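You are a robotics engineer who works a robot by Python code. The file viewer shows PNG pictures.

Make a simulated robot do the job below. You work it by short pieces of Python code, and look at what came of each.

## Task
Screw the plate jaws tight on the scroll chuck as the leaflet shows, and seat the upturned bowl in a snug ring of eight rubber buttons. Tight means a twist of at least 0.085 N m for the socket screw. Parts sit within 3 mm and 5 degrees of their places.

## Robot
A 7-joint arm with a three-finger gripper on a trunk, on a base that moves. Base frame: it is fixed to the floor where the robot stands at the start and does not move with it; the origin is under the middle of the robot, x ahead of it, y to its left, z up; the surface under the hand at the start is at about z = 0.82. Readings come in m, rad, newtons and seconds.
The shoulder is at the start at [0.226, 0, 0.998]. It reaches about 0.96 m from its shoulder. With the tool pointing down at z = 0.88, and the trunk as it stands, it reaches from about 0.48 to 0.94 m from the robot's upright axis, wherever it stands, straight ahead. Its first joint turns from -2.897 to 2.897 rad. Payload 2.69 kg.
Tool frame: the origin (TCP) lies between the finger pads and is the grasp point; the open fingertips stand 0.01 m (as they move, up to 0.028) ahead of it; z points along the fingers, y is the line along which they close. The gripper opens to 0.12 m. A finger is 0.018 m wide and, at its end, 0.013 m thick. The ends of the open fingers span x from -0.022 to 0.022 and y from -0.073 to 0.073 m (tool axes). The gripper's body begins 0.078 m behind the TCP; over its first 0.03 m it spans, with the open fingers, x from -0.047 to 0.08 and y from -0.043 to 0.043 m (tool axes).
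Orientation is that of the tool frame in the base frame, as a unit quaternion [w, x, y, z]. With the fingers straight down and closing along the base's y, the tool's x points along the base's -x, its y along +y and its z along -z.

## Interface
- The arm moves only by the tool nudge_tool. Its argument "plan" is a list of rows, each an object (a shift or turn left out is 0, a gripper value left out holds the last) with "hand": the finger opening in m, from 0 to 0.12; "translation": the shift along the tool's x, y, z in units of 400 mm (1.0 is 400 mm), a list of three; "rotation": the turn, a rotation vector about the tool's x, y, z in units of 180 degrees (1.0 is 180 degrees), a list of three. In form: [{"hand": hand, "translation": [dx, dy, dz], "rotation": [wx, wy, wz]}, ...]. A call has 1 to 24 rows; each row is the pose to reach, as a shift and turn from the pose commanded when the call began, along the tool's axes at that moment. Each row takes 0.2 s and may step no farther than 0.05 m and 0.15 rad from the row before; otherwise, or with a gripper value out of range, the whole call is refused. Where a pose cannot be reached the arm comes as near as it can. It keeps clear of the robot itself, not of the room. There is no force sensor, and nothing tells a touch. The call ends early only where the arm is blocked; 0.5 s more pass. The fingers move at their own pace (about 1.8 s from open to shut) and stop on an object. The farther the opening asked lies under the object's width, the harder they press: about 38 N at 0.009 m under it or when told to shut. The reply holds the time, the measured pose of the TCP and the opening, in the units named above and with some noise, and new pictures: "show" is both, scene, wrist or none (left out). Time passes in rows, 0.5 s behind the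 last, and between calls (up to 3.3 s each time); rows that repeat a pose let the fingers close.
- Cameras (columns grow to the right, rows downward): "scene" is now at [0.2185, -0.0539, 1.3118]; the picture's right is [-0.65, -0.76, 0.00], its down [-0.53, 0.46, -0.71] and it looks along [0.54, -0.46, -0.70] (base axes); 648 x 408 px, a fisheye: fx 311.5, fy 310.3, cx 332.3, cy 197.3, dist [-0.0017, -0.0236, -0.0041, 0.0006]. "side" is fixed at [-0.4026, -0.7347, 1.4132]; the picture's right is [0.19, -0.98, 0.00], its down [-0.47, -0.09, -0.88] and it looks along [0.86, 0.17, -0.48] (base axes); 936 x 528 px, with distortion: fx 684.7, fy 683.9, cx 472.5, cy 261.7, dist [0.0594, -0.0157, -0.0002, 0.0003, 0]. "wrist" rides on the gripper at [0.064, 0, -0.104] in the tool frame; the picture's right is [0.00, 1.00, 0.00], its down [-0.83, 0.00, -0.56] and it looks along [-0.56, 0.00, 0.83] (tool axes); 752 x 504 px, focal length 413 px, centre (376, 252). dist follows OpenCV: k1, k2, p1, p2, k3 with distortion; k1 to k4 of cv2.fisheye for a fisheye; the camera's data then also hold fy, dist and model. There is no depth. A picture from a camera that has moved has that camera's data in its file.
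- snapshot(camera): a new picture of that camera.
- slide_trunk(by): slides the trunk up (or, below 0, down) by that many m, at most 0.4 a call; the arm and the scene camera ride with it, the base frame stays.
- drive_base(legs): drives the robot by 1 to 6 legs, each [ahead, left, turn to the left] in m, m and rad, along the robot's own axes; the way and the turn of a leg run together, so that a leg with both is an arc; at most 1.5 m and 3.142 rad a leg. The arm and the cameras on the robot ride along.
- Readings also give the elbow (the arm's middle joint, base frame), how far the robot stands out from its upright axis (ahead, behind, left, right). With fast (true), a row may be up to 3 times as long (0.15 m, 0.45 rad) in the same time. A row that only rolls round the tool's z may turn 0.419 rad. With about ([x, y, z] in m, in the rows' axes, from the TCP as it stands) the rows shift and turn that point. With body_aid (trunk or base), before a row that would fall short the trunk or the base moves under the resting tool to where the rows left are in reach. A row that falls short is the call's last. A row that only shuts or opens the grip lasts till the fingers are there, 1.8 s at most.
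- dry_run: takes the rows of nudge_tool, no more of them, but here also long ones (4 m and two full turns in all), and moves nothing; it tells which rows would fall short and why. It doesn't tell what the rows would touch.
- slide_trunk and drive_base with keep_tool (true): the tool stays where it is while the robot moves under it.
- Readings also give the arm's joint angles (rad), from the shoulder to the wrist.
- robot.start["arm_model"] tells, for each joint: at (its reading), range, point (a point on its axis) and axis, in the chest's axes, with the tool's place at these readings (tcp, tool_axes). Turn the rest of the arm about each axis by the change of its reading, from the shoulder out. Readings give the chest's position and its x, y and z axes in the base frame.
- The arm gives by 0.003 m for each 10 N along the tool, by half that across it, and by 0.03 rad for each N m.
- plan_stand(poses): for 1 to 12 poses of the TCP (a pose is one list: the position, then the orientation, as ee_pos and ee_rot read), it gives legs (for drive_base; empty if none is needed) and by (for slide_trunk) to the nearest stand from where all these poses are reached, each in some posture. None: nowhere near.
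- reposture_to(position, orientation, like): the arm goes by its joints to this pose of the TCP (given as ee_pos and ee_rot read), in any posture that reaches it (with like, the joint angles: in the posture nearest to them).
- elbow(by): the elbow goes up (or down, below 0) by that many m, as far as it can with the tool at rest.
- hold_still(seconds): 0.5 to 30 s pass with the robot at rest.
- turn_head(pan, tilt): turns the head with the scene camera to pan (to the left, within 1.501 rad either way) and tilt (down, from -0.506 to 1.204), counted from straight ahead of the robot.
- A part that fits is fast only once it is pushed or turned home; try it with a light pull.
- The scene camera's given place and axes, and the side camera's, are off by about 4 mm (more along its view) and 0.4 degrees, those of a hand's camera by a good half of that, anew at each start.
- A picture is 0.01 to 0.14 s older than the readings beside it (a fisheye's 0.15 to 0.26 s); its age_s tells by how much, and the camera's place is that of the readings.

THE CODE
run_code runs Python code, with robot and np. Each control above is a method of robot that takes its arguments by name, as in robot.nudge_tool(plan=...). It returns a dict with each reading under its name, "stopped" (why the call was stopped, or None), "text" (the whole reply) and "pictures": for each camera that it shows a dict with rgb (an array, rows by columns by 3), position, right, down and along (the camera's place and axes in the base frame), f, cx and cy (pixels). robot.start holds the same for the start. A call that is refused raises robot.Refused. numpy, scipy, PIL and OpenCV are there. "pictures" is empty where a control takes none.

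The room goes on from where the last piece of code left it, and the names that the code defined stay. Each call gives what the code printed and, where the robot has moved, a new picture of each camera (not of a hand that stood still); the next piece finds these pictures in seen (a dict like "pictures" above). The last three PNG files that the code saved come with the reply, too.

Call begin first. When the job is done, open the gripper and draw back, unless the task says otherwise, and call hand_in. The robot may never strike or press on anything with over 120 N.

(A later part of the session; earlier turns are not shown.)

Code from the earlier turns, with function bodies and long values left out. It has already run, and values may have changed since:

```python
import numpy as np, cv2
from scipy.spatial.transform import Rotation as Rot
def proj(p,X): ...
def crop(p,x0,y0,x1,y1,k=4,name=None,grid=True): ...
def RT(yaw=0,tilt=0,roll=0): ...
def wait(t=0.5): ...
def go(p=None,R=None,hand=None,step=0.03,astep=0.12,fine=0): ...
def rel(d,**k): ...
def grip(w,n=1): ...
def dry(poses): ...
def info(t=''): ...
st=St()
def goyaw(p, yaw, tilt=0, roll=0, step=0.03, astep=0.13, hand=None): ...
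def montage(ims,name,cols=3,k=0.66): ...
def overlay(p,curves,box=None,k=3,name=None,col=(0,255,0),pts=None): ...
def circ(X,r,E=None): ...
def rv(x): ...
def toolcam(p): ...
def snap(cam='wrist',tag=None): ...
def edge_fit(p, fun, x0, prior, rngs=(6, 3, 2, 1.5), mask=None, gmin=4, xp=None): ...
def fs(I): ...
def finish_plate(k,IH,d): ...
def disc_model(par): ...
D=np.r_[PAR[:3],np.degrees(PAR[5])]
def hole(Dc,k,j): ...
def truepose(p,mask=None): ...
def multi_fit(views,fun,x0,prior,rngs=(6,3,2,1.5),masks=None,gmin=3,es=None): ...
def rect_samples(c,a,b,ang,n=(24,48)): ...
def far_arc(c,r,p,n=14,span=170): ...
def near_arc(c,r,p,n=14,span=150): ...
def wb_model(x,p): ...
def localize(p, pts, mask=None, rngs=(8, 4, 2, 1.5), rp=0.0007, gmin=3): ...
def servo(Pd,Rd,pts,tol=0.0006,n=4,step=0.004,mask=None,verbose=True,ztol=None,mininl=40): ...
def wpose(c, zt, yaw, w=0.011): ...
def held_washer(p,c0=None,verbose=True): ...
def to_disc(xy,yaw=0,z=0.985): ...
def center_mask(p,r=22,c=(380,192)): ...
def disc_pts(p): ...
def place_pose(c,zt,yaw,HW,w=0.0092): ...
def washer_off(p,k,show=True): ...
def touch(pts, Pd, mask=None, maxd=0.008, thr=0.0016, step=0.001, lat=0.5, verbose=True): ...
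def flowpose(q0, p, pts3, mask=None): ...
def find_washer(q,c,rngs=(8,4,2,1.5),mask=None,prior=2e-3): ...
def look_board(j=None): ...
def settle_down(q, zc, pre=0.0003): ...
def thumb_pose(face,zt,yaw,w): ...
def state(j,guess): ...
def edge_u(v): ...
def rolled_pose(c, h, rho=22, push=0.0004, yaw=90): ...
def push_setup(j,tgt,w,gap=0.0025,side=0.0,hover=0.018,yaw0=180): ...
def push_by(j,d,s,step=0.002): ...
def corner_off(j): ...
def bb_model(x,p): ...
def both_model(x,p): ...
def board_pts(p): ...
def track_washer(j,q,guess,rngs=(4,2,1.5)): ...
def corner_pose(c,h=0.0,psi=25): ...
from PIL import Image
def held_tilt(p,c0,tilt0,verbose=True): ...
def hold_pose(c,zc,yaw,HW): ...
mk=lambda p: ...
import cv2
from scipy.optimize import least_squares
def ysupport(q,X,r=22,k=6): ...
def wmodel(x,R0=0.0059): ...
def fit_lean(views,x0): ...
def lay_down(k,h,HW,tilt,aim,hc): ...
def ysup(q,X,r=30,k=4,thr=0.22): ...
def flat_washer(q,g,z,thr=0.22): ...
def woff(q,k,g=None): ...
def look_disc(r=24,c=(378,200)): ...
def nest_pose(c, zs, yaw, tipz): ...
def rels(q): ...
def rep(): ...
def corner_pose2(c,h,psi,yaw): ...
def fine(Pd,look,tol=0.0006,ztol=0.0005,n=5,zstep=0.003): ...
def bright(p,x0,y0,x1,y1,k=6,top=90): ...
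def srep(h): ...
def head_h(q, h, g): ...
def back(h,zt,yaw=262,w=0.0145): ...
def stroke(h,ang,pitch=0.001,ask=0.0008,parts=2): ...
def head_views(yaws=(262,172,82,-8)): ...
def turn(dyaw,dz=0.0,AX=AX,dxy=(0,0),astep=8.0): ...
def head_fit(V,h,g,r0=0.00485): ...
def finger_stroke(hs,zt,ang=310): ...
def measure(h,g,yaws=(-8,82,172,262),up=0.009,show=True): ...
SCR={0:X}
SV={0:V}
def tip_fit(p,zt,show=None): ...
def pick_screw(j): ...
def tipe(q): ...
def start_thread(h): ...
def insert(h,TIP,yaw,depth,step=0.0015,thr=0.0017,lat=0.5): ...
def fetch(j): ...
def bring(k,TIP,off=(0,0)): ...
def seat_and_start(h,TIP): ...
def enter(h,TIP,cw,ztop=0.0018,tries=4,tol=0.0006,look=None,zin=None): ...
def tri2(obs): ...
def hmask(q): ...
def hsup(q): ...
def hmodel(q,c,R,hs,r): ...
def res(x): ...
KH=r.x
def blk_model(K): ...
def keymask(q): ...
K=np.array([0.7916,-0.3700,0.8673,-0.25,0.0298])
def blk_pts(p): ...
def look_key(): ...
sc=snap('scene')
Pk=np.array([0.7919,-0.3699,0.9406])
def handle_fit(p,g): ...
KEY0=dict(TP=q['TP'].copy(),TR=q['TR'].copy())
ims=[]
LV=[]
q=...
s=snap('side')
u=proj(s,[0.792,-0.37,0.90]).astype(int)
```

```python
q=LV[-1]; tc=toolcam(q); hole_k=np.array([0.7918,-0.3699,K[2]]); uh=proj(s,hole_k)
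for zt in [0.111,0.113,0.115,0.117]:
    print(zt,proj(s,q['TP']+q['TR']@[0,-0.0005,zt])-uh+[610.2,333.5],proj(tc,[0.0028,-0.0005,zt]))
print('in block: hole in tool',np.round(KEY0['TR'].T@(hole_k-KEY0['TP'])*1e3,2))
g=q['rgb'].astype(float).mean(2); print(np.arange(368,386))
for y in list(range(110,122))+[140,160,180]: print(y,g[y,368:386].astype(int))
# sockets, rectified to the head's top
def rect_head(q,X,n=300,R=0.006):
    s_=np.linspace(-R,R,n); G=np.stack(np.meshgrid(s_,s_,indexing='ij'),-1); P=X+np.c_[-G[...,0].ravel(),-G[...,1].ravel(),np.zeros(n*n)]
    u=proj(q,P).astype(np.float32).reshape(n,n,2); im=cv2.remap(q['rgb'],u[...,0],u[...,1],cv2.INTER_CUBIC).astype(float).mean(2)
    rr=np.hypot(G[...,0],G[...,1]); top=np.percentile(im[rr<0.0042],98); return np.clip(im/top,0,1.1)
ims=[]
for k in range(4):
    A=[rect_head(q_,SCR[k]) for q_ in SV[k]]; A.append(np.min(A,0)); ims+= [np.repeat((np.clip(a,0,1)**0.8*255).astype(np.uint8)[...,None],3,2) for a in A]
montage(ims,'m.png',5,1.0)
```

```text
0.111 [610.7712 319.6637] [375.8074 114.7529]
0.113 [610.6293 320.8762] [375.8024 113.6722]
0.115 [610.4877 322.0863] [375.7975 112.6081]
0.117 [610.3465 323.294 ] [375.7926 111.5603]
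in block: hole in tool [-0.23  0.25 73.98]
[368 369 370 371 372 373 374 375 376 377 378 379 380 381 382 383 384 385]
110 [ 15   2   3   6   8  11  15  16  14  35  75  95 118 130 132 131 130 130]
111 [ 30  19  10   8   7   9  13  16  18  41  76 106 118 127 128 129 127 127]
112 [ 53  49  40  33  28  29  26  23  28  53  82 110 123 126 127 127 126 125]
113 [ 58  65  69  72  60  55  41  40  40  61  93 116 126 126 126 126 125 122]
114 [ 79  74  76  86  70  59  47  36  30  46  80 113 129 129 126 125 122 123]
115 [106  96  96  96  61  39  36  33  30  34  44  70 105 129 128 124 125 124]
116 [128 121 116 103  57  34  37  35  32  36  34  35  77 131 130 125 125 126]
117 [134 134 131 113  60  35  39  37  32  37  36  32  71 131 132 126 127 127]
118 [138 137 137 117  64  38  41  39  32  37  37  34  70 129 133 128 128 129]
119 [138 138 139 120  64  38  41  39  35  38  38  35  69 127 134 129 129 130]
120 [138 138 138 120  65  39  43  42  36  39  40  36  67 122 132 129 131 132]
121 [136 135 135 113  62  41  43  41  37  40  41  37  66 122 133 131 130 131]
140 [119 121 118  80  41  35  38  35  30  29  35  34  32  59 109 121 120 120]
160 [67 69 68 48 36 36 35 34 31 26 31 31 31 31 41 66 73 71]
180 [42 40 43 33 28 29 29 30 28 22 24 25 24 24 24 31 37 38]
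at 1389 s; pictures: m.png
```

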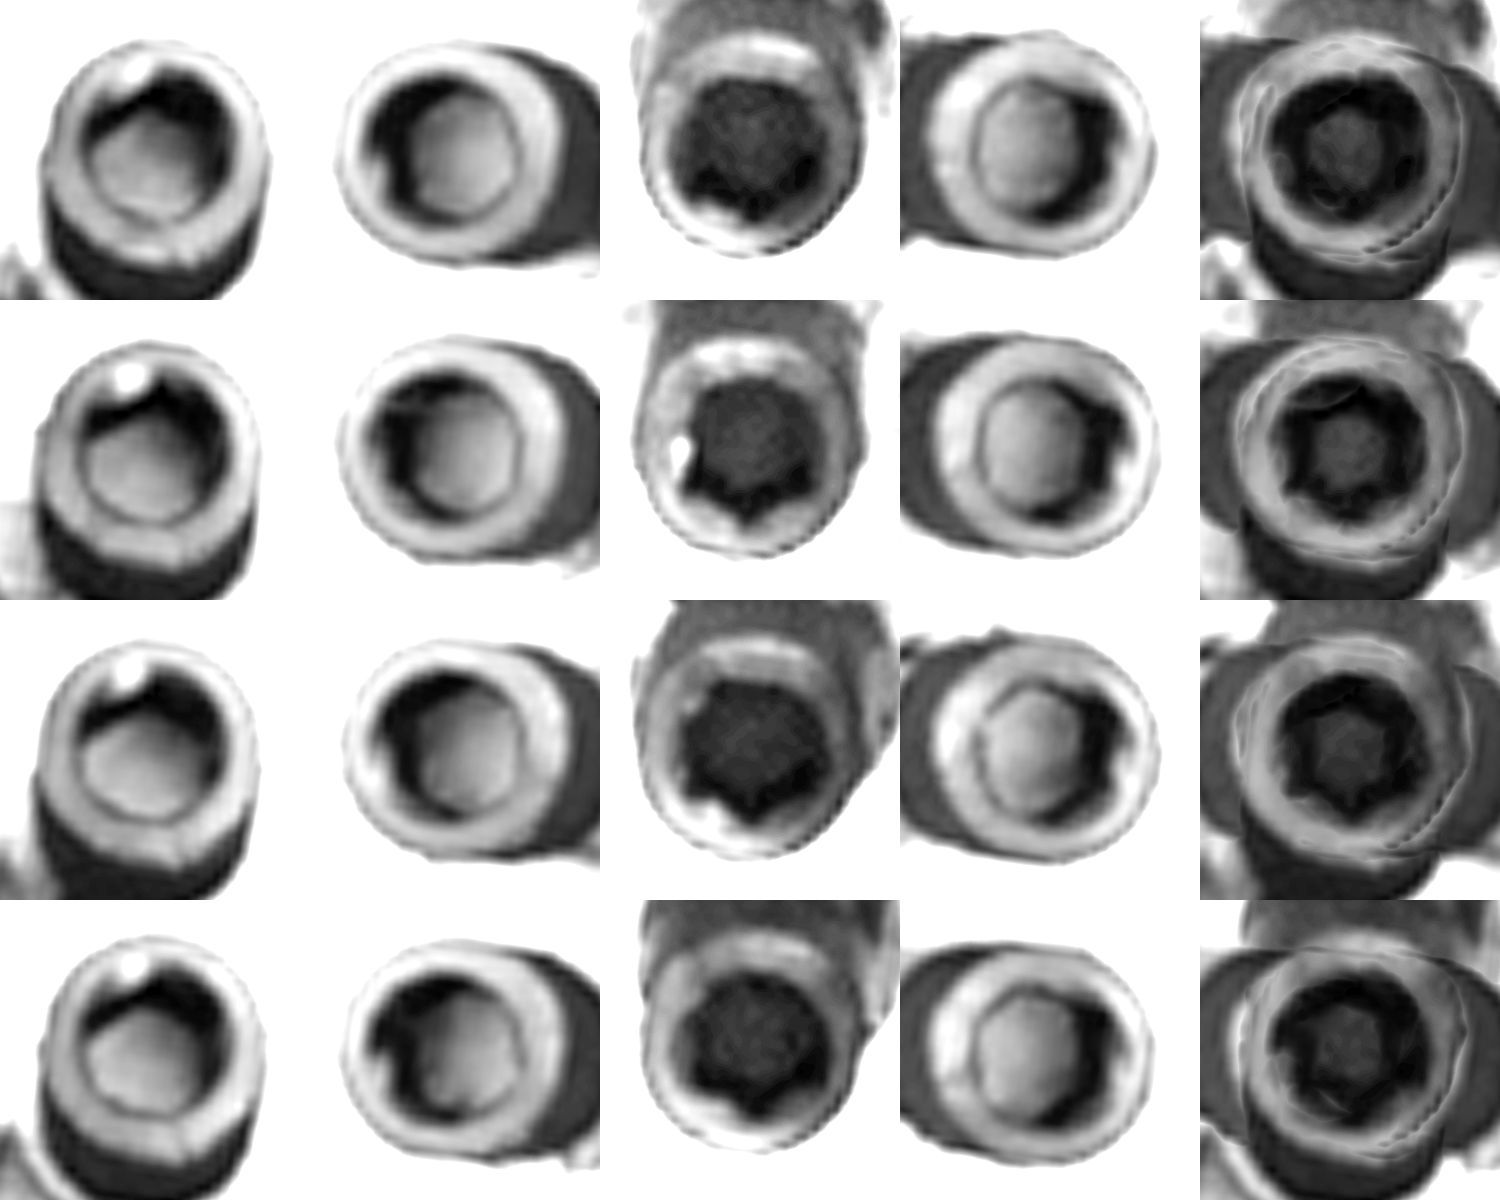

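```python
def hex_az(V,X):
    A=np.min([rect_head(q_,X) for q_ in V],0); n=300; s_=np.linspace(-0.006,0.006,n); G=np.stack(np.meshgrid(s_,s_,indexing='ij'),-1); rr=np.hypot(G[...,0],G[...,1]); az=np.arctan2(-G[...,1],-G[...,0])
    out=[]
    for lo,hi,sg in [(0.0022,0.0031,-1)]:
        m=(rr>lo)&(rr<hi); z=(sg*(A[m]-A[m].mean())*np.exp(6j*az[m])).mean(); out+= [round(np.degrees(np.angle(z))/6,1),round(abs(z),3)]
    return out
for k in range(4): print(k,hex_az(SV[k],SCR[k]))
KT=np.array([-0.0009,-0.0004,0.116])
rel([-0.03,0.015,0.02],step=0.01); go(np.array([0.72,-0.30,1.075]),RT(0),step=0.02)
tp=hole(D,3,1)+[0.018,0.012,0]; Pd,Rd=hold_pose(tp,D[2]+0.03,0,KT); goyaw(Pd,0,0,0,step=0.02)
def kmask(p):
    m=keymask(p); m[100:190,366:388]=True; return m
def look_k():
    wait(); p=snap(); q=localize(p,disc_pts,kmask(p)); assert q['I']['inl']>60 and np.linalg.norm(q['e'][:3])<0.004,(q['I']['inl'],q['e']); return q
q=look_k(); print(q['I']['inl'],q['e'],np.round((q['TP']+q['TR']@KT-tp)*1e3,2)); info()
```

```text
0 [np.float64(9.9), np.float64(0.012)]
1 [np.float64(4.0), np.float64(0.022)]
2 [np.float64(1.9), np.float64(0.019)]
3 [np.float64(12.4), np.float64(0.018)]
346 [-0.0014 -0.0004 -0.0002 -0.      0.0003 -0.0004] [-1.24  1.17 30.46]
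 p [ 0.6733 -0.0905  1.0547] err(mm) [0.61 0.99 1.19] yaw -0.18 z [-0.0025  0.0013 -1.    ] rerr [ 0.07  0.15 -0.18] w 0.0848 q [-0.698  1.953  1.141  1.642  1.129  1.941  2.04 ]
at 1396 s; pictures: scene, wrist, side
```

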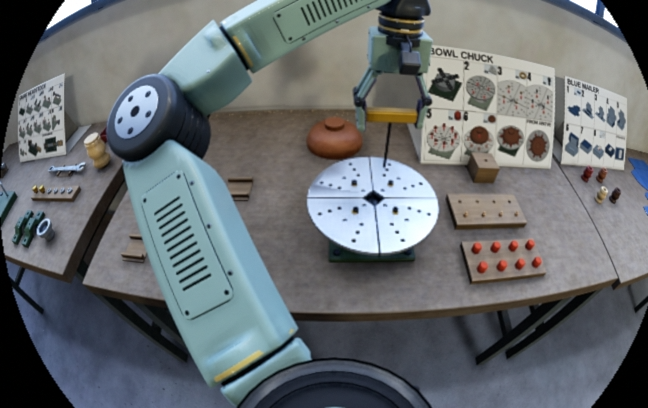

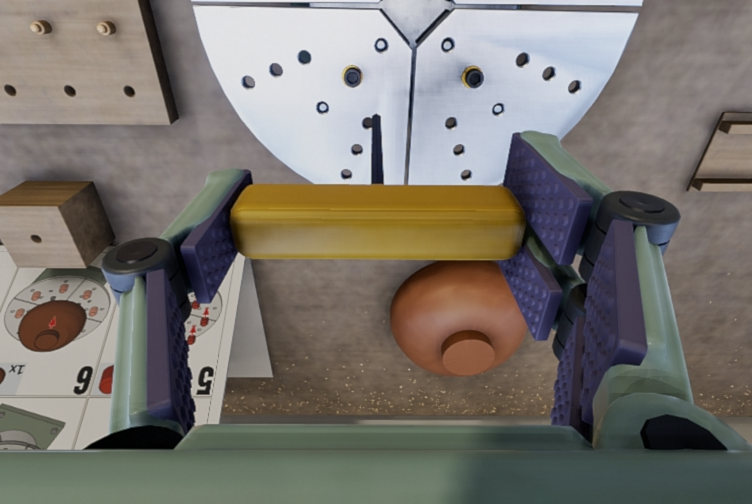

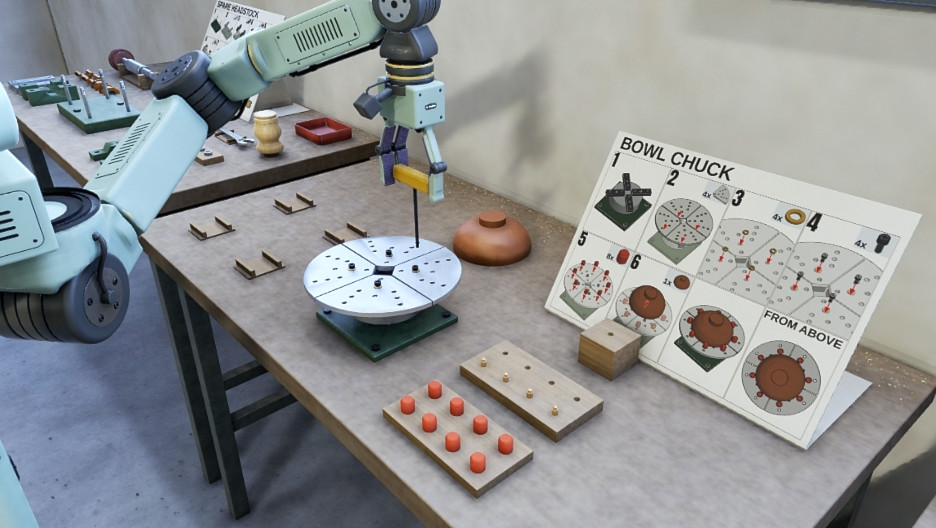

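```python
rel([-0.002,0,-0.024],step=0.005)
q=look_k(); z0=q['TP'][2]; c0=st.cp[2]; zs=[z0]
for i in range(12):
    rel([0,0,-0.001]); q=look_k(); zs.append(q['TP'][2]); lag=(c0-st.cp[2])-(z0-q['TP'][2]); print('TP over plate %.2f lag %.2f'%((q['TP'][2]-D[2])*1e3,lag*1e3))
    if lag>0.0016 and len(zs)>2 and zs[-3]-zs[-1]<0.0005: break
zt=q['TP'][2]-D[2]; qt=q
rel([0,0,0.012],step=0.002); q=look_k()
Image.fromarray(np.hstack([bright(qt,356,95,396,140,k=14,top=230),bright(q,356,95,396,140,k=14,top=230)])).save('w.png')
g=q['rgb'].astype(float).mean(2); print(np.arange(368,386))
for y in list(range(110,120)): print(y,g[y,368:386].astype(int))
```

```text
TP over plate 121.38 lag -0.33
TP over plate 121.28 lag 0.57
TP over plate 120.12 lag 0.42
TP over plate 119.93 lag 1.23
TP over plate 118.16 lag 0.46
TP over plate 116.73 lag 0.03
TP over plate 116.65 lag 0.95
TP over plate 116.55 lag 1.84
[368 369 370 371 372 373 374 375 376 377 378 379 380 381 382 383 384 385]
110 [206 205 206 205 204 204 202 201 196 190 185 182 181 175 173 173 175 176]
111 [207 209 208 206 205 205 203 202 200 193 184 182 181 178 177 177 177 179]
112 [207 207 208 206 205 208 208 203 198 194 185 184 189 188 189 189 189 189]
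113 [207 208 207 208 210 212 203 175 146 176 187 190 197 197 199 199 199 198]
114 [206 206 209 210 209 192 145  94  64 102 146 175 199 206 205 205 205 206]
115 [207 208 211 206 163 107  63  31  23  41  69 113 180 212 210 211 209 210]
116 [206 207 211 195 113  37  23  26  31  35  33  50 129 211 218 212 212 213]
117 [206 207 211 195 102  28  29  31  32  40  37  36 116 213 221 216 216 215]
118 [205 208 211 196 104  31  31  32  33  40  40  37 115 216 225 218 217 217]
119 [205 206 210 193 102  32  32  34  35  43  41  39 116 216 226 221 218 218]
at 1408 s; pictures: scene, wrist, side, w.png
```

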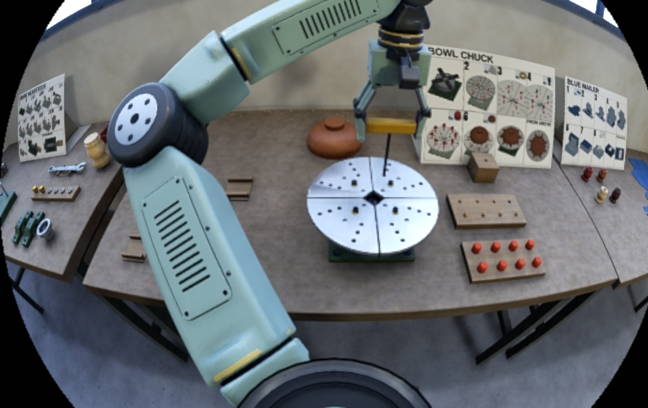

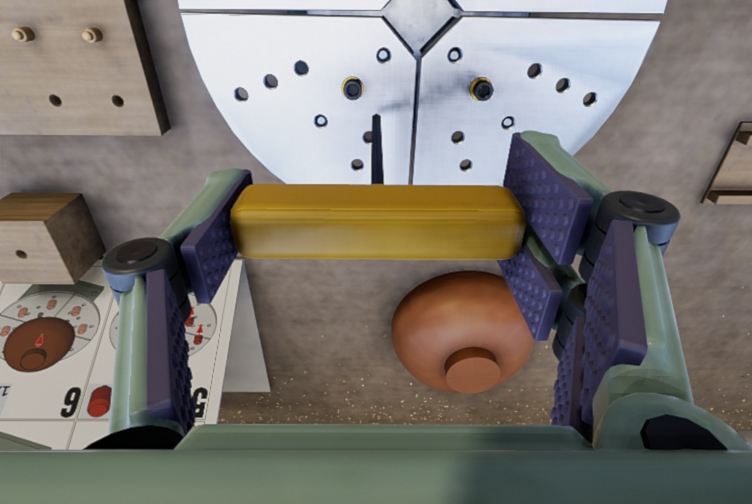

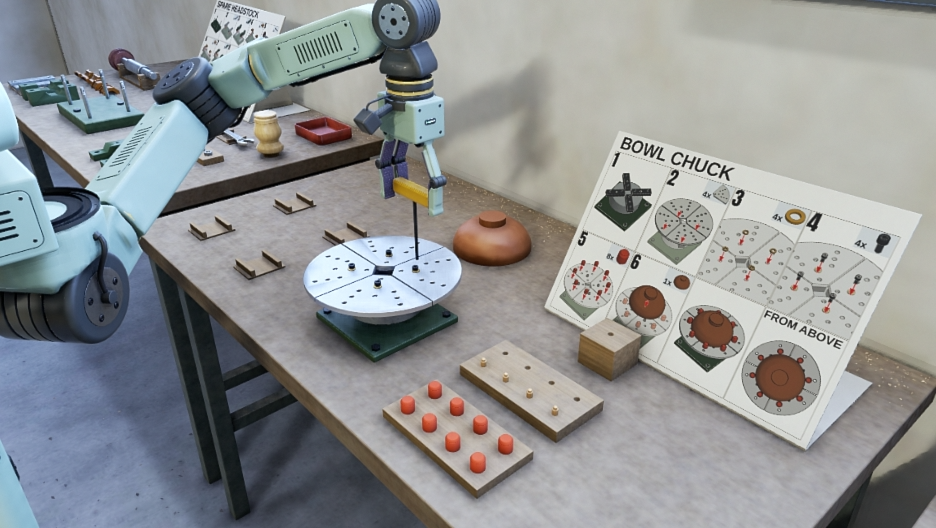

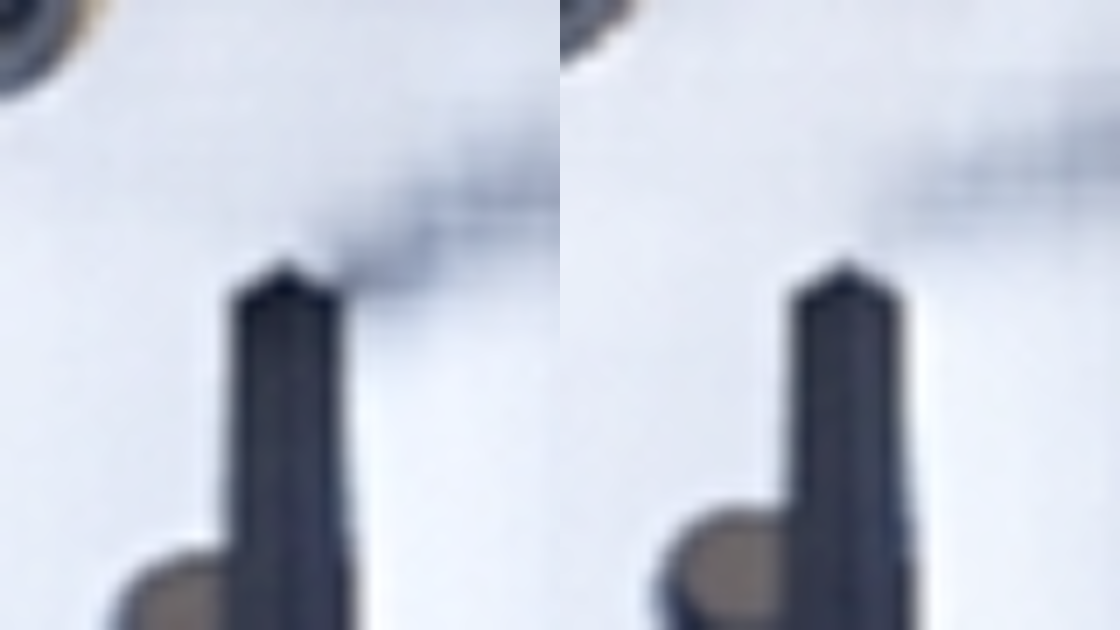

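```python
def key_tip(p,zt=0.1166):
    tc=toolcam(p); r=0.00268; Vx=np.array([[r*np.cos(a),r*np.sin(a),0] for a in np.radians([-60,0,60])]); X=[];T_=[]
    for a,b in [(0,1),(1,2)]:
        for t in (0.25,0.5,0.75): X.append(Vx[a]+(Vx[b]-Vx[a])*t); T_.append((Vx[b]-Vx[a])/r)
    for a in (0,2):
        for z in np.arange(0.003,0.02,0.003): X.append(Vx[a]-[0,0,z]); T_.append([0,0,1.])
    X=np.array(X);T_=np.array(T_)
    x,I=edge_fit(tc,lambda x:(tc,np.r_[x,zt]+X,T_),KT[:2],[1.5e-3]*2,rngs=(4,2,1.5),gmin=10); print('key tip',np.round(x*1e3,2),fs(I)); return np.r_[x,zt],I
KT=np.array([-0.00055,-0.00042,0.1166]); T,I=key_tip(q); KT=T
def fine_pt(tgt,PT,look,tol=0.0005,ztol=0.0006,n=6,zstep=0.004):
    for it in range(n+1):
        q=look(); d=np.array(tgt)-(q['TP']+q['TR']@PT); print('  need',np.round(d*1e3,2))
        if (abs(d[:2]).max()<tol and abs(d[2])<ztol) or it==n: return q,d
        g=np.where(abs(d)>0.0015,1.0,0.6); m=np.where(abs(d)>np.array([tol,tol,ztol])*0.8,d*g,0); m[2]=max(m[2],-zstep); rel(m,step=0.002)
k=3; S=SCR[k]
rel([0,0,0.008],step=0.004); Pd,Rd=hold_pose(S,S[2]+0.012,243,KT); goyaw(Pd,243,0,0,step=0.01)
q,d=fine_pt(S+[0,0,0.008],KT,look_k,tol=0.0008,ztol=0.001,n=3); key_tip(q)
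q,d=fine_pt(S+[0,0,0.002],KT,look_k,n=7); info(); print('rot err',np.round(np.degrees(Rot.from_matrix(q['TR']@st.cR.T).as_rotvec()),2))
overlay(q,[circ(S,0.0048),circ(S,0.003),circ(q['TP']+q['TR']@KT,0.00268)],(351,92,401,142),14,'o.png'); Image.fromarray(bright(q,351,92,401,142,k=14,top=160)).save('w.png')
```

```text
key tip [-0.67 -0.42] n 18/18 inl 18 med 0.34 sd [0.15 0.11]
  need [ 0.13  0.25 -3.58]
  need [ 0.26  0.34 -0.7 ]
key tip [-1.18 -0.44] n 11/18 inl 11 med 0.26 sd [1.35 0.12]
  need [ 0.22  0.36 -6.74]
  need [ 0.28 -0.03 -3.11]
  need [0.76 0.1  0.93]
  need [0.77 0.1  0.91]
  need [-0.2   0.01 -0.1 ]
 p [ 0.6579 -0.1027  1.0349] err(mm) [ 0.41  0.78 -0.15] yaw -117.22 z [ 0.0013  0.0015 -1.    ] rerr [ 0.09 -0.07 -0.22] w 0.0848 q [-0.749  2.042  1.229  1.726  1.04   1.799 -2.21 ]
rot err [ 0.15 -0.16 -0.15]
at 1423 s; pictures: scene, wrist, side, o.png, w.png
```

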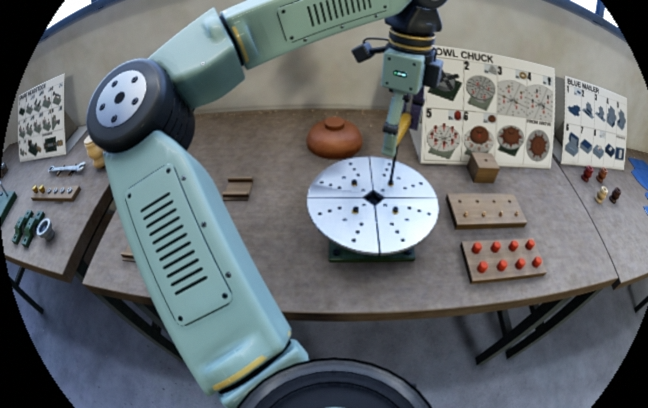

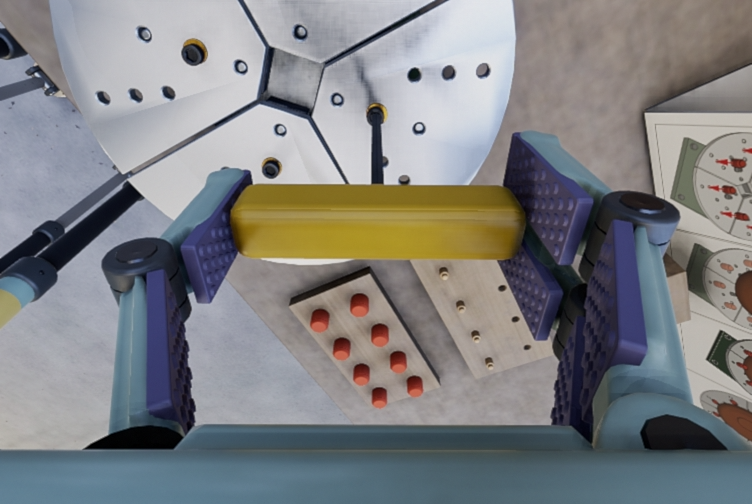

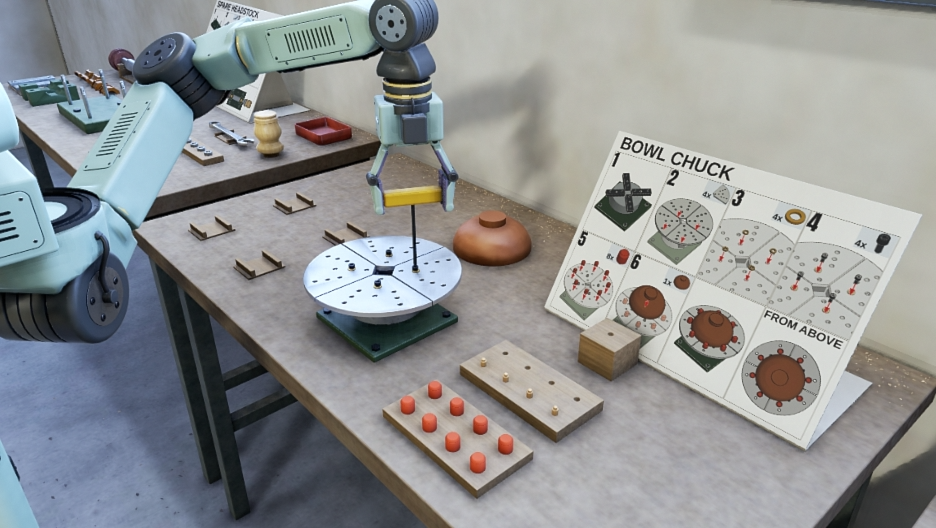

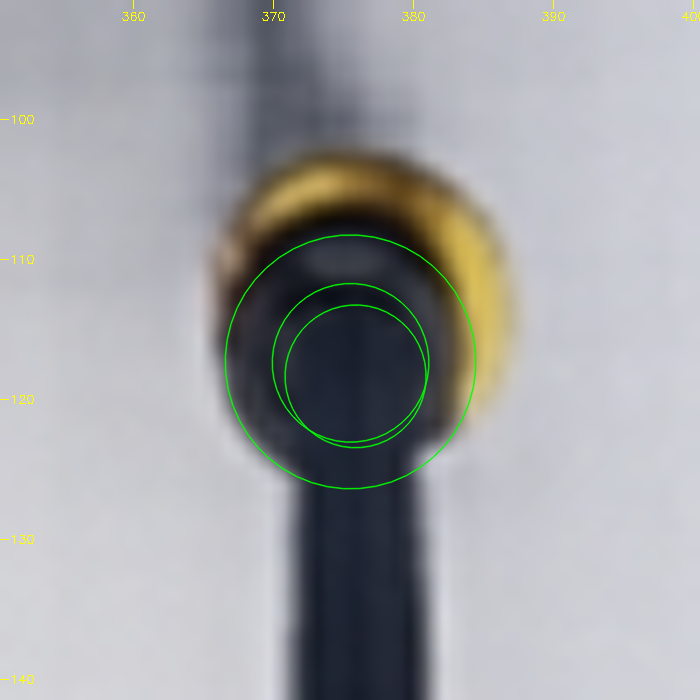

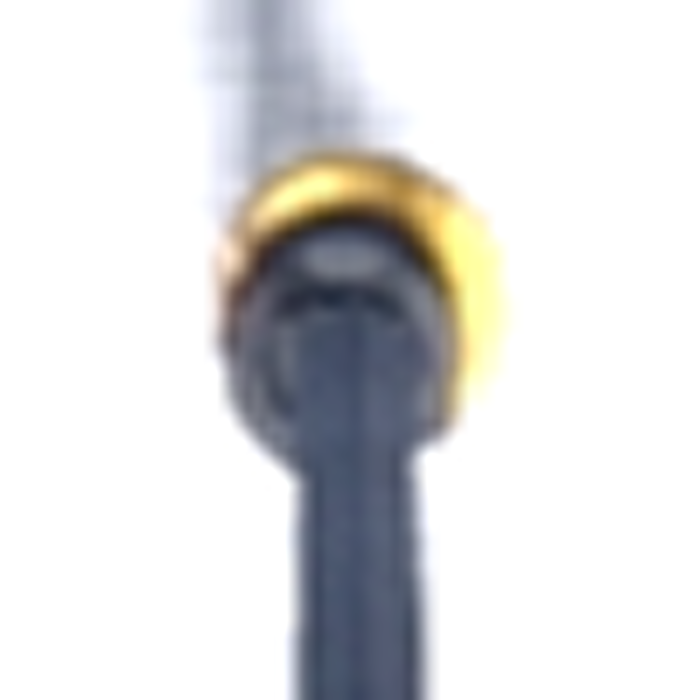

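```python
def head_here(q,S):
    v=q['position']-S; a0=np.arctan2(v[1],v[0]); X=[];T_=[]
    for lo,hi,dz in [(-70,70,-0.0052),(75,135,-0.0003),(-135,-75,-0.0003)]:
        for a in a0+np.radians(np.arange(lo,hi+1,10)): X.append([0.0047*np.cos(a),0.0047*np.sin(a),dz]); T_.append([-np.sin(a),np.cos(a),0])
    X=np.array(X);T_=np.array(T_)
    x,I=edge_fit(q,lambda x:(q,S+[x[0],x[1],0]+X,T_),[0,0],[5e-4]*2,rngs=(2,1.5,1.2),gmin=8); print('   head shift',np.round(x*1e3,2),'in tool',np.round(q['TR'].T@np.r_[x,0]*1e3,2),I['inl']); return S+[x[0],x[1],0]
S2=head_here(q,S)
def key_down(S,maxd=0.007,thr=0.0017):
    q=look_k(); z0=q['TP'][2]; c0=st.cp[2]; zs=[z0]
    while True:
        rel([0,0,-0.001]); q=look_k(); zs.append(q['TP'][2]); lag=(c0-st.cp[2])-(z0-q['TP'][2]); e=q['TP']+q['TR']@KT-S
        print('  tip',np.round(e*1e3,2),'lag %.2f'%(lag*1e3))
        if (lag>thr and len(zs)>2 and zs[-3]-zs[-1]<0.0006) or e[2]<-maxd: return q,e,lag
q,d=fine_pt(S2+[0,0,0.0015],KT,look_k,tol=0.00045,n=6); head_here(q,S)
q,e,lag=key_down(S2)
Image.fromarray(bright(q,351,92,401,142,k=14,top=160)).save('w.png')
```

```text
head shift [-0.22  0.1 ] in tool [-0.01 -0.24 -0.  ] 29
  need [-0.43  0.12 -0.62]
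  need [-0.44  0.16  0.57]
   head shift [-0.29  0.11] in tool [-0.03 -0.31 -0.  ] 28
  tip [ 0.44 -0.16  0.95] lag 0.98
  tip [ 0.49 -1.24 -0.42] lag 0.62
  tip [ 0.44 -0.2  -0.43] lag 1.61
  tip [ 0.07 -0.46 -1.24] lag 1.79
  tip [-0.08 -0.42 -2.51] lag 1.52
  tip [-0.1  -0.35 -3.17] lag 1.86
  tip [-0.1  -0.43 -3.7 ] lag 2.33
  tip [-0.07 -0.39 -3.77] lag 3.26
at 1433 s; pictures: scene, wrist, side, w.png
```

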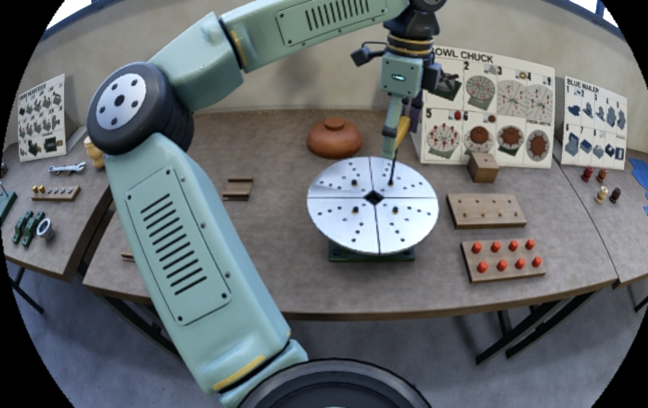

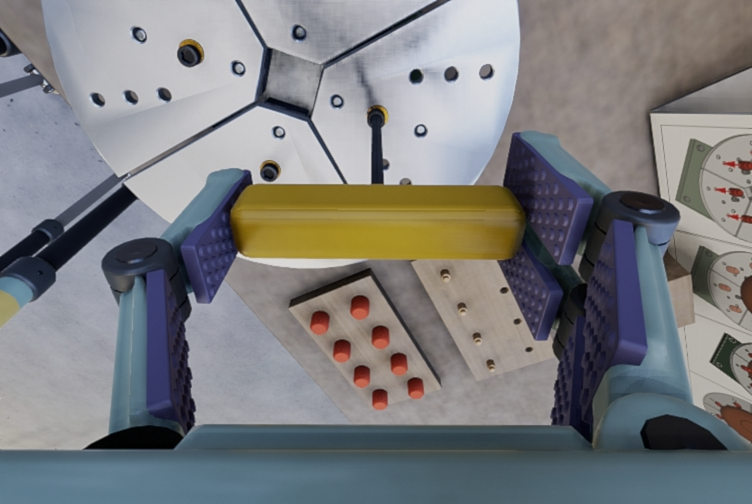

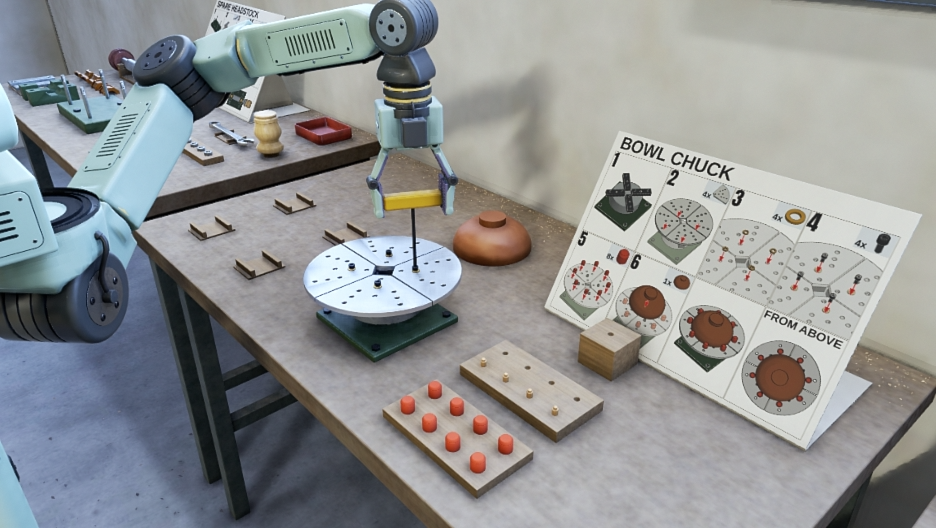

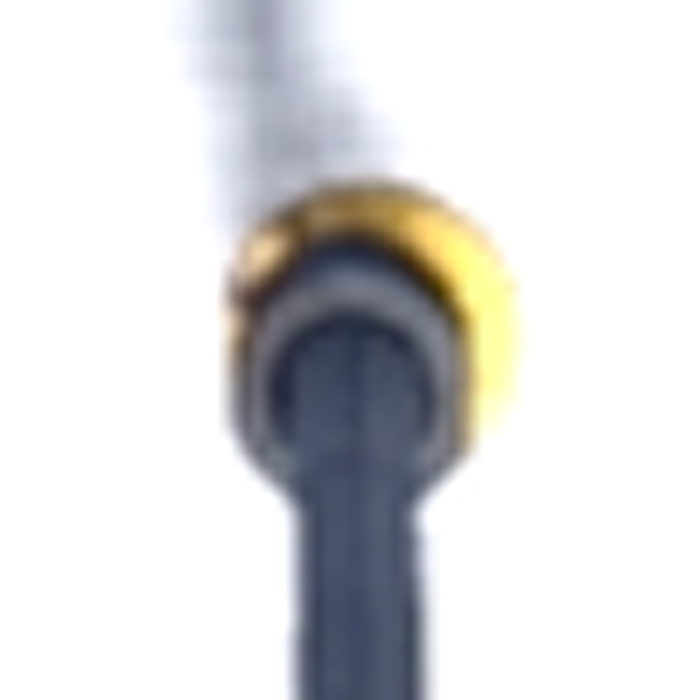

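```python
import time
def handle_ang(p):
    g=p['rgb'].astype(np.float32); s=(g[...,0]+g[...,1])/2-g[...,2]; xs=np.arange(262,492); 
    t=s[176:194][:,xs]; lo=np.median(t[:3]); hi=np.median(t[-4:],0); y=194-np.clip((t-lo)/(hi-lo),0,1).sum(0)
    A=np.c_[xs-377,np.ones(len(xs))]; w=np.ones(len(xs))
    for _ in range(4):
        c=np.linalg.lstsq(A*w[:,None],y*w,rcond=None)[0]; w=1/np.sqrt(1+((y-A@c)/0.25)**2)
    return np.degrees(c[0]),c[1]
LOG=[]
def kstate(S,verbose=True):
    p=snap(); q=localize(p,disc_pts,kmask(p)); assert q['I']['inl']>60
    e=q['TP']+q['TR']@KT-S; dr=np.degrees(Rot.from_matrix(q['TR']@st.cR.T).as_rotvec()); dm=np.degrees(Rot.from_matrix(st.R@st.cR.T).as_rotvec()); ha=handle_ang(p)
    LOG.append((st.ytr[0],dr[2],dm[2],ha[0],e.copy()))
    if verbose: print('yaw %.0f lag %.2f (read %.2f) handle %.2f %.1f tip'%(st.ytr[0],dr[2],dm[2],ha[0],ha[1]),np.round(e*1e3,1),np.round(dr[:2],1),st.w)
    return q,e,dr[2]
def key_turn(S,total,step=2.0,thr=0.75,every=5):
    done=0;i=0
    while done<total-1e-6:
        turn(-step,-0.001*step/360,AX=KT); done+=step; i+=1
        q,e,lag=kstate(S,verbose=(i%every==0))
        if lag>thr or st.q[6]>2.9 or abs(e[:2]).max()>0.0025 or e[2]>-0.002:
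            kstate(S); return q,'lag' if lag>thr else 'limit' if st.q[6]>2.9 else 'off'
    return q,'free'
t0=time.time(); rel([0,0,0.0012]); wait(); kstate(S2)
q,why=key_turn(S2,60,every=2); print(why,time.time()-t0)
```

```text
yaw 243 lag -0.20 (read -0.11) handle 0.57 185.1 tip [-0.1 -0.3 -3.7] [-0.1  0. ] 0.0848
yaw 239 lag -0.06 (read 0.03) handle 0.63 185.1 tip [ 0.  -0.4 -3.9] [-0.   0.3] 0.0848
yaw 235 lag 0.22 (read 0.07) handle 0.64 185.1 tip [-0.2 -0.7 -3.8] [-0.   0.2] 0.0848
yaw 231 lag 0.01 (read 0.02) handle 0.57 185.2 tip [-0.3 -0.6 -3.5] [0.  0.1] 0.0848
yaw 227 lag 0.16 (read 0.11) handle 0.47 185.2 tip [-0.4 -0.7 -3.6] [-0.   0.1] 0.0848
yaw 223 lag 0.04 (read -0.14) handle 0.45 185.3 tip [-0.1 -0.5 -3.9] [-0.1  0.3] 0.0848
yaw 219 lag 0.10 (read 0.08) handle 0.43 185.3 tip [-0.1 -0.4 -3.6] [-0.1  0.2] 0.0848
yaw 215 lag 0.04 (read -0.05) handle 0.43 185.3 tip [-0.1 -0.3 -3.5] [-0.4  0.3] 0.0848
yaw 211 lag -0.01 (read -0.18) handle 0.45 185.2 tip [-0.2 -0.3 -3.5] [-0.2 -0.1] 0.0848
yaw 207 lag 0.28 (read 0.37) handle 0.45 185.3 tip [ 0.1 -0.1 -3.5] [-0.2  0.2] 0.0848
yaw 203 lag -0.08 (read 0.00) handle 0.43 185.3 tip [ 0.1 -0.  -3. ] [-0.3 -0. ] 0.0848
yaw 199 lag 0.22 (read 0.07) handle 0.45 185.3 tip [-0.1 -0.4 -3.6] [-0.   0.1] 0.0848
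yaw 195 lag -0.16 (read -0.13) handle 0.47 185.2 tip [ 0.3 -0.  -3.4] [-0.1 -0.2] 0.0848
yaw 191 lag 0.05 (read 0.14) handle 0.46 185.2 tip [ 0.2 -0.1 -3.5] [-0.1  0.3] 0.0848
yaw 187 lag 0.43 (read 0.22) handle 0.32 185.1 tip [ 0.  -0.4 -3.7] [0.2 0.1] 0.0848
yaw 183 lag 0.52 (read 0.19) handle 0.39 184.9 tip [ 0.1 -0.3 -3.5] [-0.1  0. ] 0.0848
free 109.16712355613708
at 1449 s; pictures: scene, wrist, side
```

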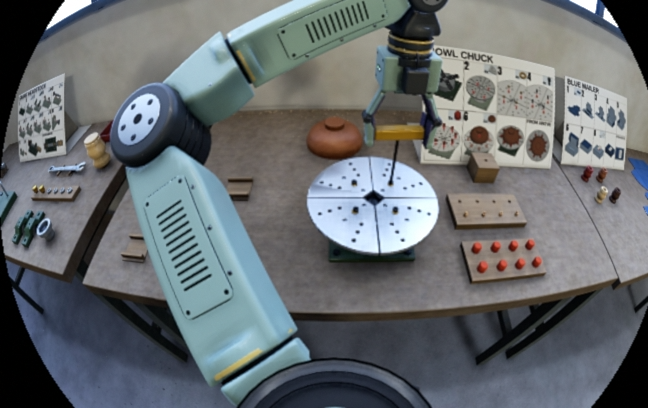

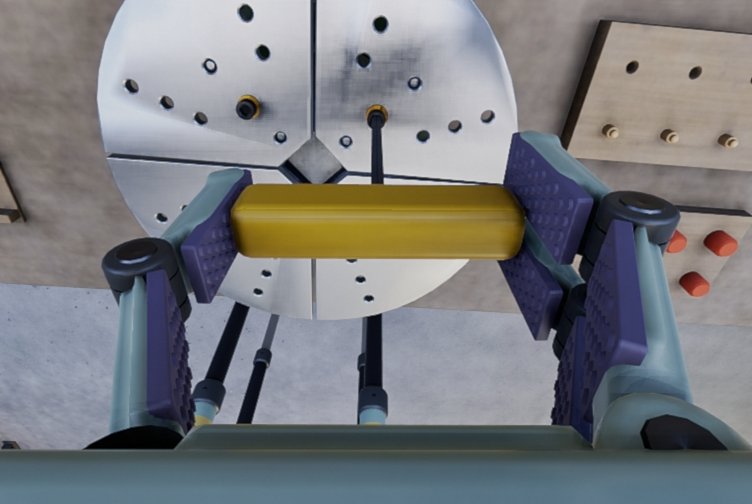

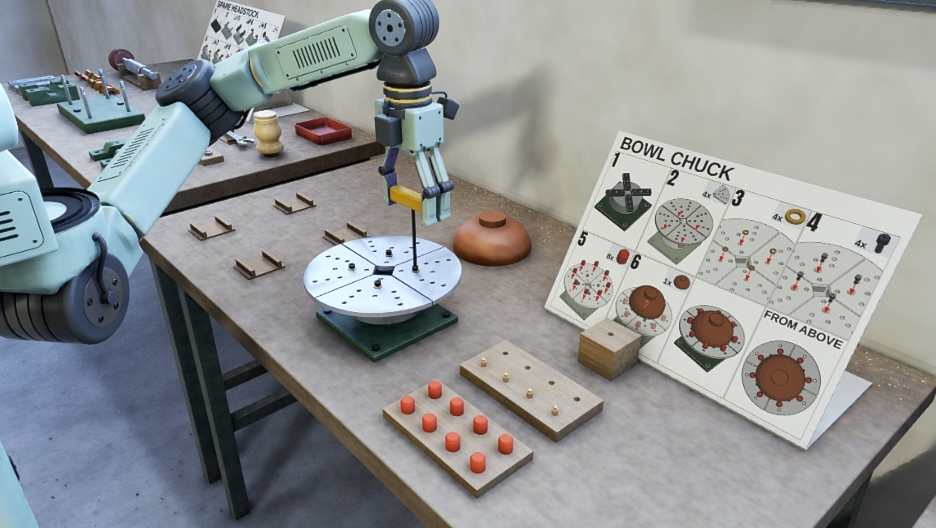

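```python
t0=time.time(); q,why=key_turn(S2,60,every=1); print(why,time.time()-t0)
```

```text
yaw 181 lag 0.16 (read 0.12) handle 0.32 184.6 tip [ 0.4 -0.1 -3.4] [-0.3  0.1] 0.0848
yaw 179 lag 0.06 (read -0.05) handle 0.17 184.6 tip [ 0.4 -0.  -3.6] [-0.2 -0.2] 0.0848
yaw 177 lag 0.39 (read 0.13) handle 0.17 184.6 tip [ 0.2 -0.4 -3.6] [-0.1  0.2] 0.0848
yaw 175 lag 0.28 (read 0.18) handle 0.23 184.9 tip [ 0.1 -0.4 -3.3] [-0.2 -0.1] 0.0848
yaw 173 lag 0.12 (read 0.07) handle 0.25 184.9 tip [ 0.5 -0.3 -3.6] [-0.1  0.3] 0.0848
yaw 171 lag 0.24 (read -0.04) handle 0.22 184.7 tip [ 0.2 -0.5 -3.4] [-0.1 -0. ] 0.0848
yaw 169 lag 0.34 (read 0.11) handle 0.23 184.8 tip [ 0.4 -0.5 -3.6] [-0.1  0.3] 0.0848
yaw 167 lag 0.13 (read 0.11) handle 0.22 184.8 tip [ 0.3 -0.6 -3.7] [-0.2  0.1] 0.0848
yaw 165 lag 0.06 (read -0.09) handle 0.14 184.7 tip [ 0.6 -0.3 -3.5] [-0.2  0.1] 0.0848
yaw 163 lag 0.09 (read 0.01) handle 0.16 184.8 tip [ 0.6 -0.5 -3.5] [-0.2  0.3] 0.0848
yaw 161 lag -0.18 (read -0.19) handle 0.16 184.8 tip [ 0.6 -0.5 -3.6] [-0.1  0.3] 0.0848
yaw 159 lag 0.28 (read 0.12) handle 0.16 184.8 tip [ 0.6 -0.6 -3.7] [-0.   0.4] 0.0848
yaw 157 lag -0.03 (read 0.01) handle 0.15 184.7 tip [ 0.7 -0.4 -3.4] [-0.2  0. ] 0.0848
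yaw 155 lag 0.08 (read -0.09) handle 0.18 184.8 tip [ 0.5 -0.6 -3.3] [-0.1 -0.2] 0.0848
yaw 153 lag 0.19 (read 0.00) handle 0.20 184.8 tip [ 0.7 -0.7 -3.6] [-0.2  0.1] 0.0848
yaw 151 lag -0.20 (read -0.16) handle 0.30 184.8 tip [ 0.6 -0.5 -3.3] [0.1 0.1] 0.0848
yaw 149 lag 0.07 (read -0.07) handle 0.31 184.8 tip [ 0.8 -0.6 -3.4] [0.1 0.5] 0.0848
yaw 147 lag 0.02 (read -0.20) handle 0.32 184.8 tip [ 0.7 -0.6 -3.4] [-0.2  0.4] 0.0848
yaw 145 lag 0.10 (read 0.08) handle 0.33 184.8 tip [ 0.5 -0.5 -3.7] [ 0.  -0.1] 0.0848
yaw 143 lag 0.26 (read 0.11) handle 0.28 184.8 tip [ 0.7 -0.8 -3.5] [-0.4  0.3] 0.0848
yaw 141 lag 0.10 (read -0.02) handle 0.28 184.8 tip [ 0.4 -0.6 -3.7] [-0. -0.] 0.0848
yaw 139 lag 0.14 (read 0.03) handle 0.23 184.8 tip [ 0.5 -0.5 -3.7] [-0.3  0.3] 0.0848
yaw 137 lag 0.01 (read -0.01) handle 0.23 184.9 tip [ 0.6 -0.4 -3.8] [-0.3  0.1] 0.0848
yaw 135 lag 0.01 (read 0.04) handle 0.21 184.9 tip [ 0.5 -0.4 -3.5] [-0.2  0.4] 0.0848
yaw 133 lag -0.05 (read 0.01) handle 0.20 184.9 tip [ 0.6 -0.4 -3.4] [-0.5  0.2] 0.0848
yaw 131 lag 0.34 (read -0.01) handle 0.19 184.9 tip [ 0.4 -0.6 -3.7] [-0.1  0.2] 0.0848
yaw 129 lag 0.41 (read -0.04) handle 0.18 184.9 tip [ 0.4 -0.6 -3.4] [-0.4  0.2] 0.0848
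yaw 127 lag -0.06 (read -0.15) handle 0.18 184.9 tip [ 0.5 -0.5 -3.5] [-0.5  0.4] 0.0848
yaw 125 lag 0.39 (read 0.23) handle 0.16 184.9 tip [ 0.5 -0.5 -3.5] [-0.2  0.1] 0.0848
yaw 123 lag -0.00 (read 0.04) handle 0.13 184.9 tip [ 0.4 -0.4 -3.9] [-0.3  0.3] 0.0848
free 96.4021987915039
at 1464 s; pictures: scene, wrist, side
```

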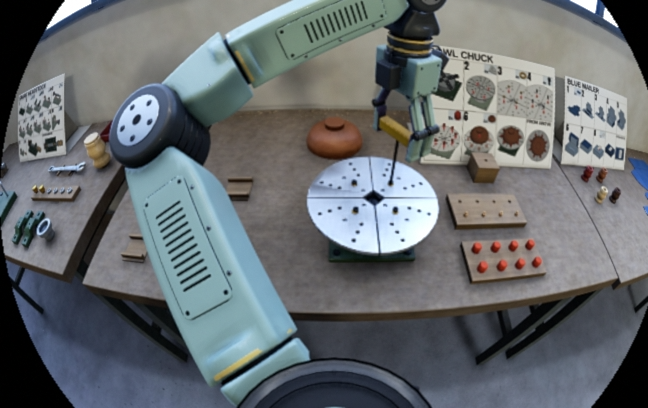

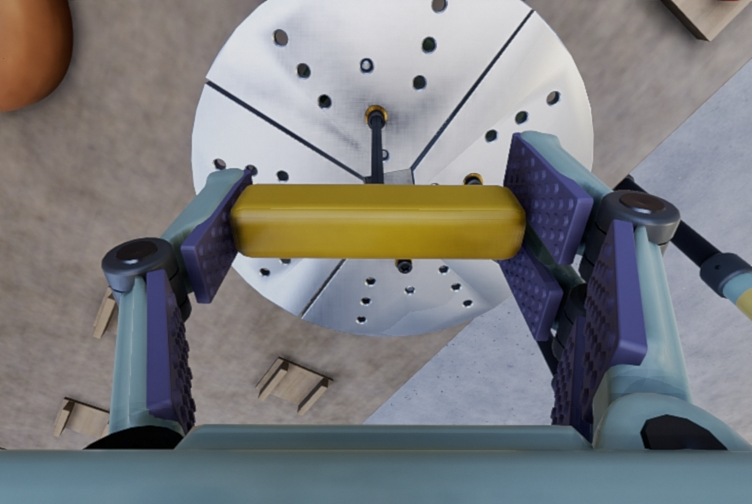

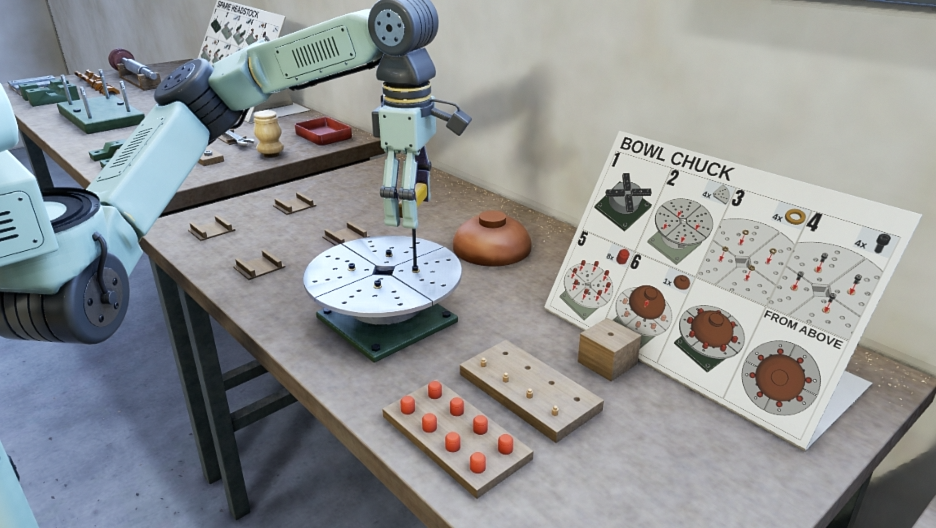

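```python
def rlag(): return np.degrees(Rot.from_matrix(st.R@st.cR.T).as_rotvec())[2]
def key_turn(S,total,step=2.0,thr=0.55,every=10):
    done=0;i=0;L=[]
    while done<total-1e-6:
        turn(-step,-0.001*step/360,AX=KT); done+=step; i+=1; lag=rlag(); L.append(round(float(lag),1))
        why=None
        if lag>thr: why='lag'
        elif st.q[6]>2.9: why='limit'
        if i%every==0 or why:
            print(L); L=[]; q,e,lg=kstate(S)
            if not why and (abs(e[:2]).max()>0.0025 or e[2]>-0.002): why='off'
        if why: return why
    return 'free'
t0=time.time(); why=key_turn(S2,180); print(why,time.time()-t0)
```

```text
[0.0, 0.1, -0.2, -0.0, -0.4, -0.2, 0.0, -0.0, -0.0, 0.2]
yaw 103 lag 0.12 (read 0.19) handle 0.21 185.0 tip [ 0.1 -0.4 -4. ] [-0.1  0.4] 0.0848
[-0.1, -0.1, 0.0, 0.0, -0.0, 0.2, -0.1, -0.3, -0.1, -0.3]
yaw 83 lag -0.22 (read -0.30) handle 0.31 184.8 tip [ 0.1 -0.3 -3.8] [-0.2  0.4] 0.0848
[0.3, -0.0, -0.1, 0.2, 0.0, 0.1, -0.0, 0.0, 0.1, -0.1]
yaw 63 lag 0.06 (read -0.11) handle 0.38 185.0 tip [-0.4 -0.9 -3.8] [-0.1  0.2] 0.0848
[-0.1, -0.1, -0.2, 0.3, -0.0, -0.1, 0.1, -0.2, 0.2, -0.1]
yaw 43 lag 0.03 (read -0.14) handle 0.41 185.1 tip [-0.2 -0.6 -3.8] [0.2 0.3] 0.0848
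[-0.1, 0.2, 0.1, -0.0, -0.0, -0.1, -0.1, -0.1, -0.0, 0.0]
yaw 23 lag 0.01 (read 0.00) handle 0.54 185.0 tip [ 0.4 -0.2 -4. ] [0.1 0.4] 0.0848
[0.0, -0.0, -0.1, -0.0, -0.1, -0.2, -0.0, -0.0, 0.1, 0.0]
yaw 3 lag 0.16 (read 0.04) handle 0.51 185.1 tip [ 0.2 -0.3 -4.2] [0.4 0.3] 0.0848
[0.0, 0.1, 0.1, 0.1, -0.0, -0.0, 0.1, 0.1, 0.2, 0.3]
yaw -17 lag 0.30 (read 0.27) handle 0.44 185.3 tip [ 0.6 -0.6 -4. ] [0.5 0.6] 0.0848
[0.2, 0.1, 0.0, 0.0, 0.0, 0.1, 0.0, -0.0, -0.3, 0.1]
yaw -37 lag 0.28 (read 0.11) handle 0.42 185.5 tip [ 0.8 -0.6 -3.8] [0.1 0.4] 0.0848
[0.1, 0.0, 0.1, 0.0, 0.0, -0.0, -0.0, 0.0, 0.1]
yaw -55 lag 0.14 (read 0.07) handle 0.51 185.5 tip [ 0.3 -0.6 -3.5] [0.1 0.1] 0.0848
limit 113.5059540271759
at 1509 s; pictures: scene, wrist, side
```

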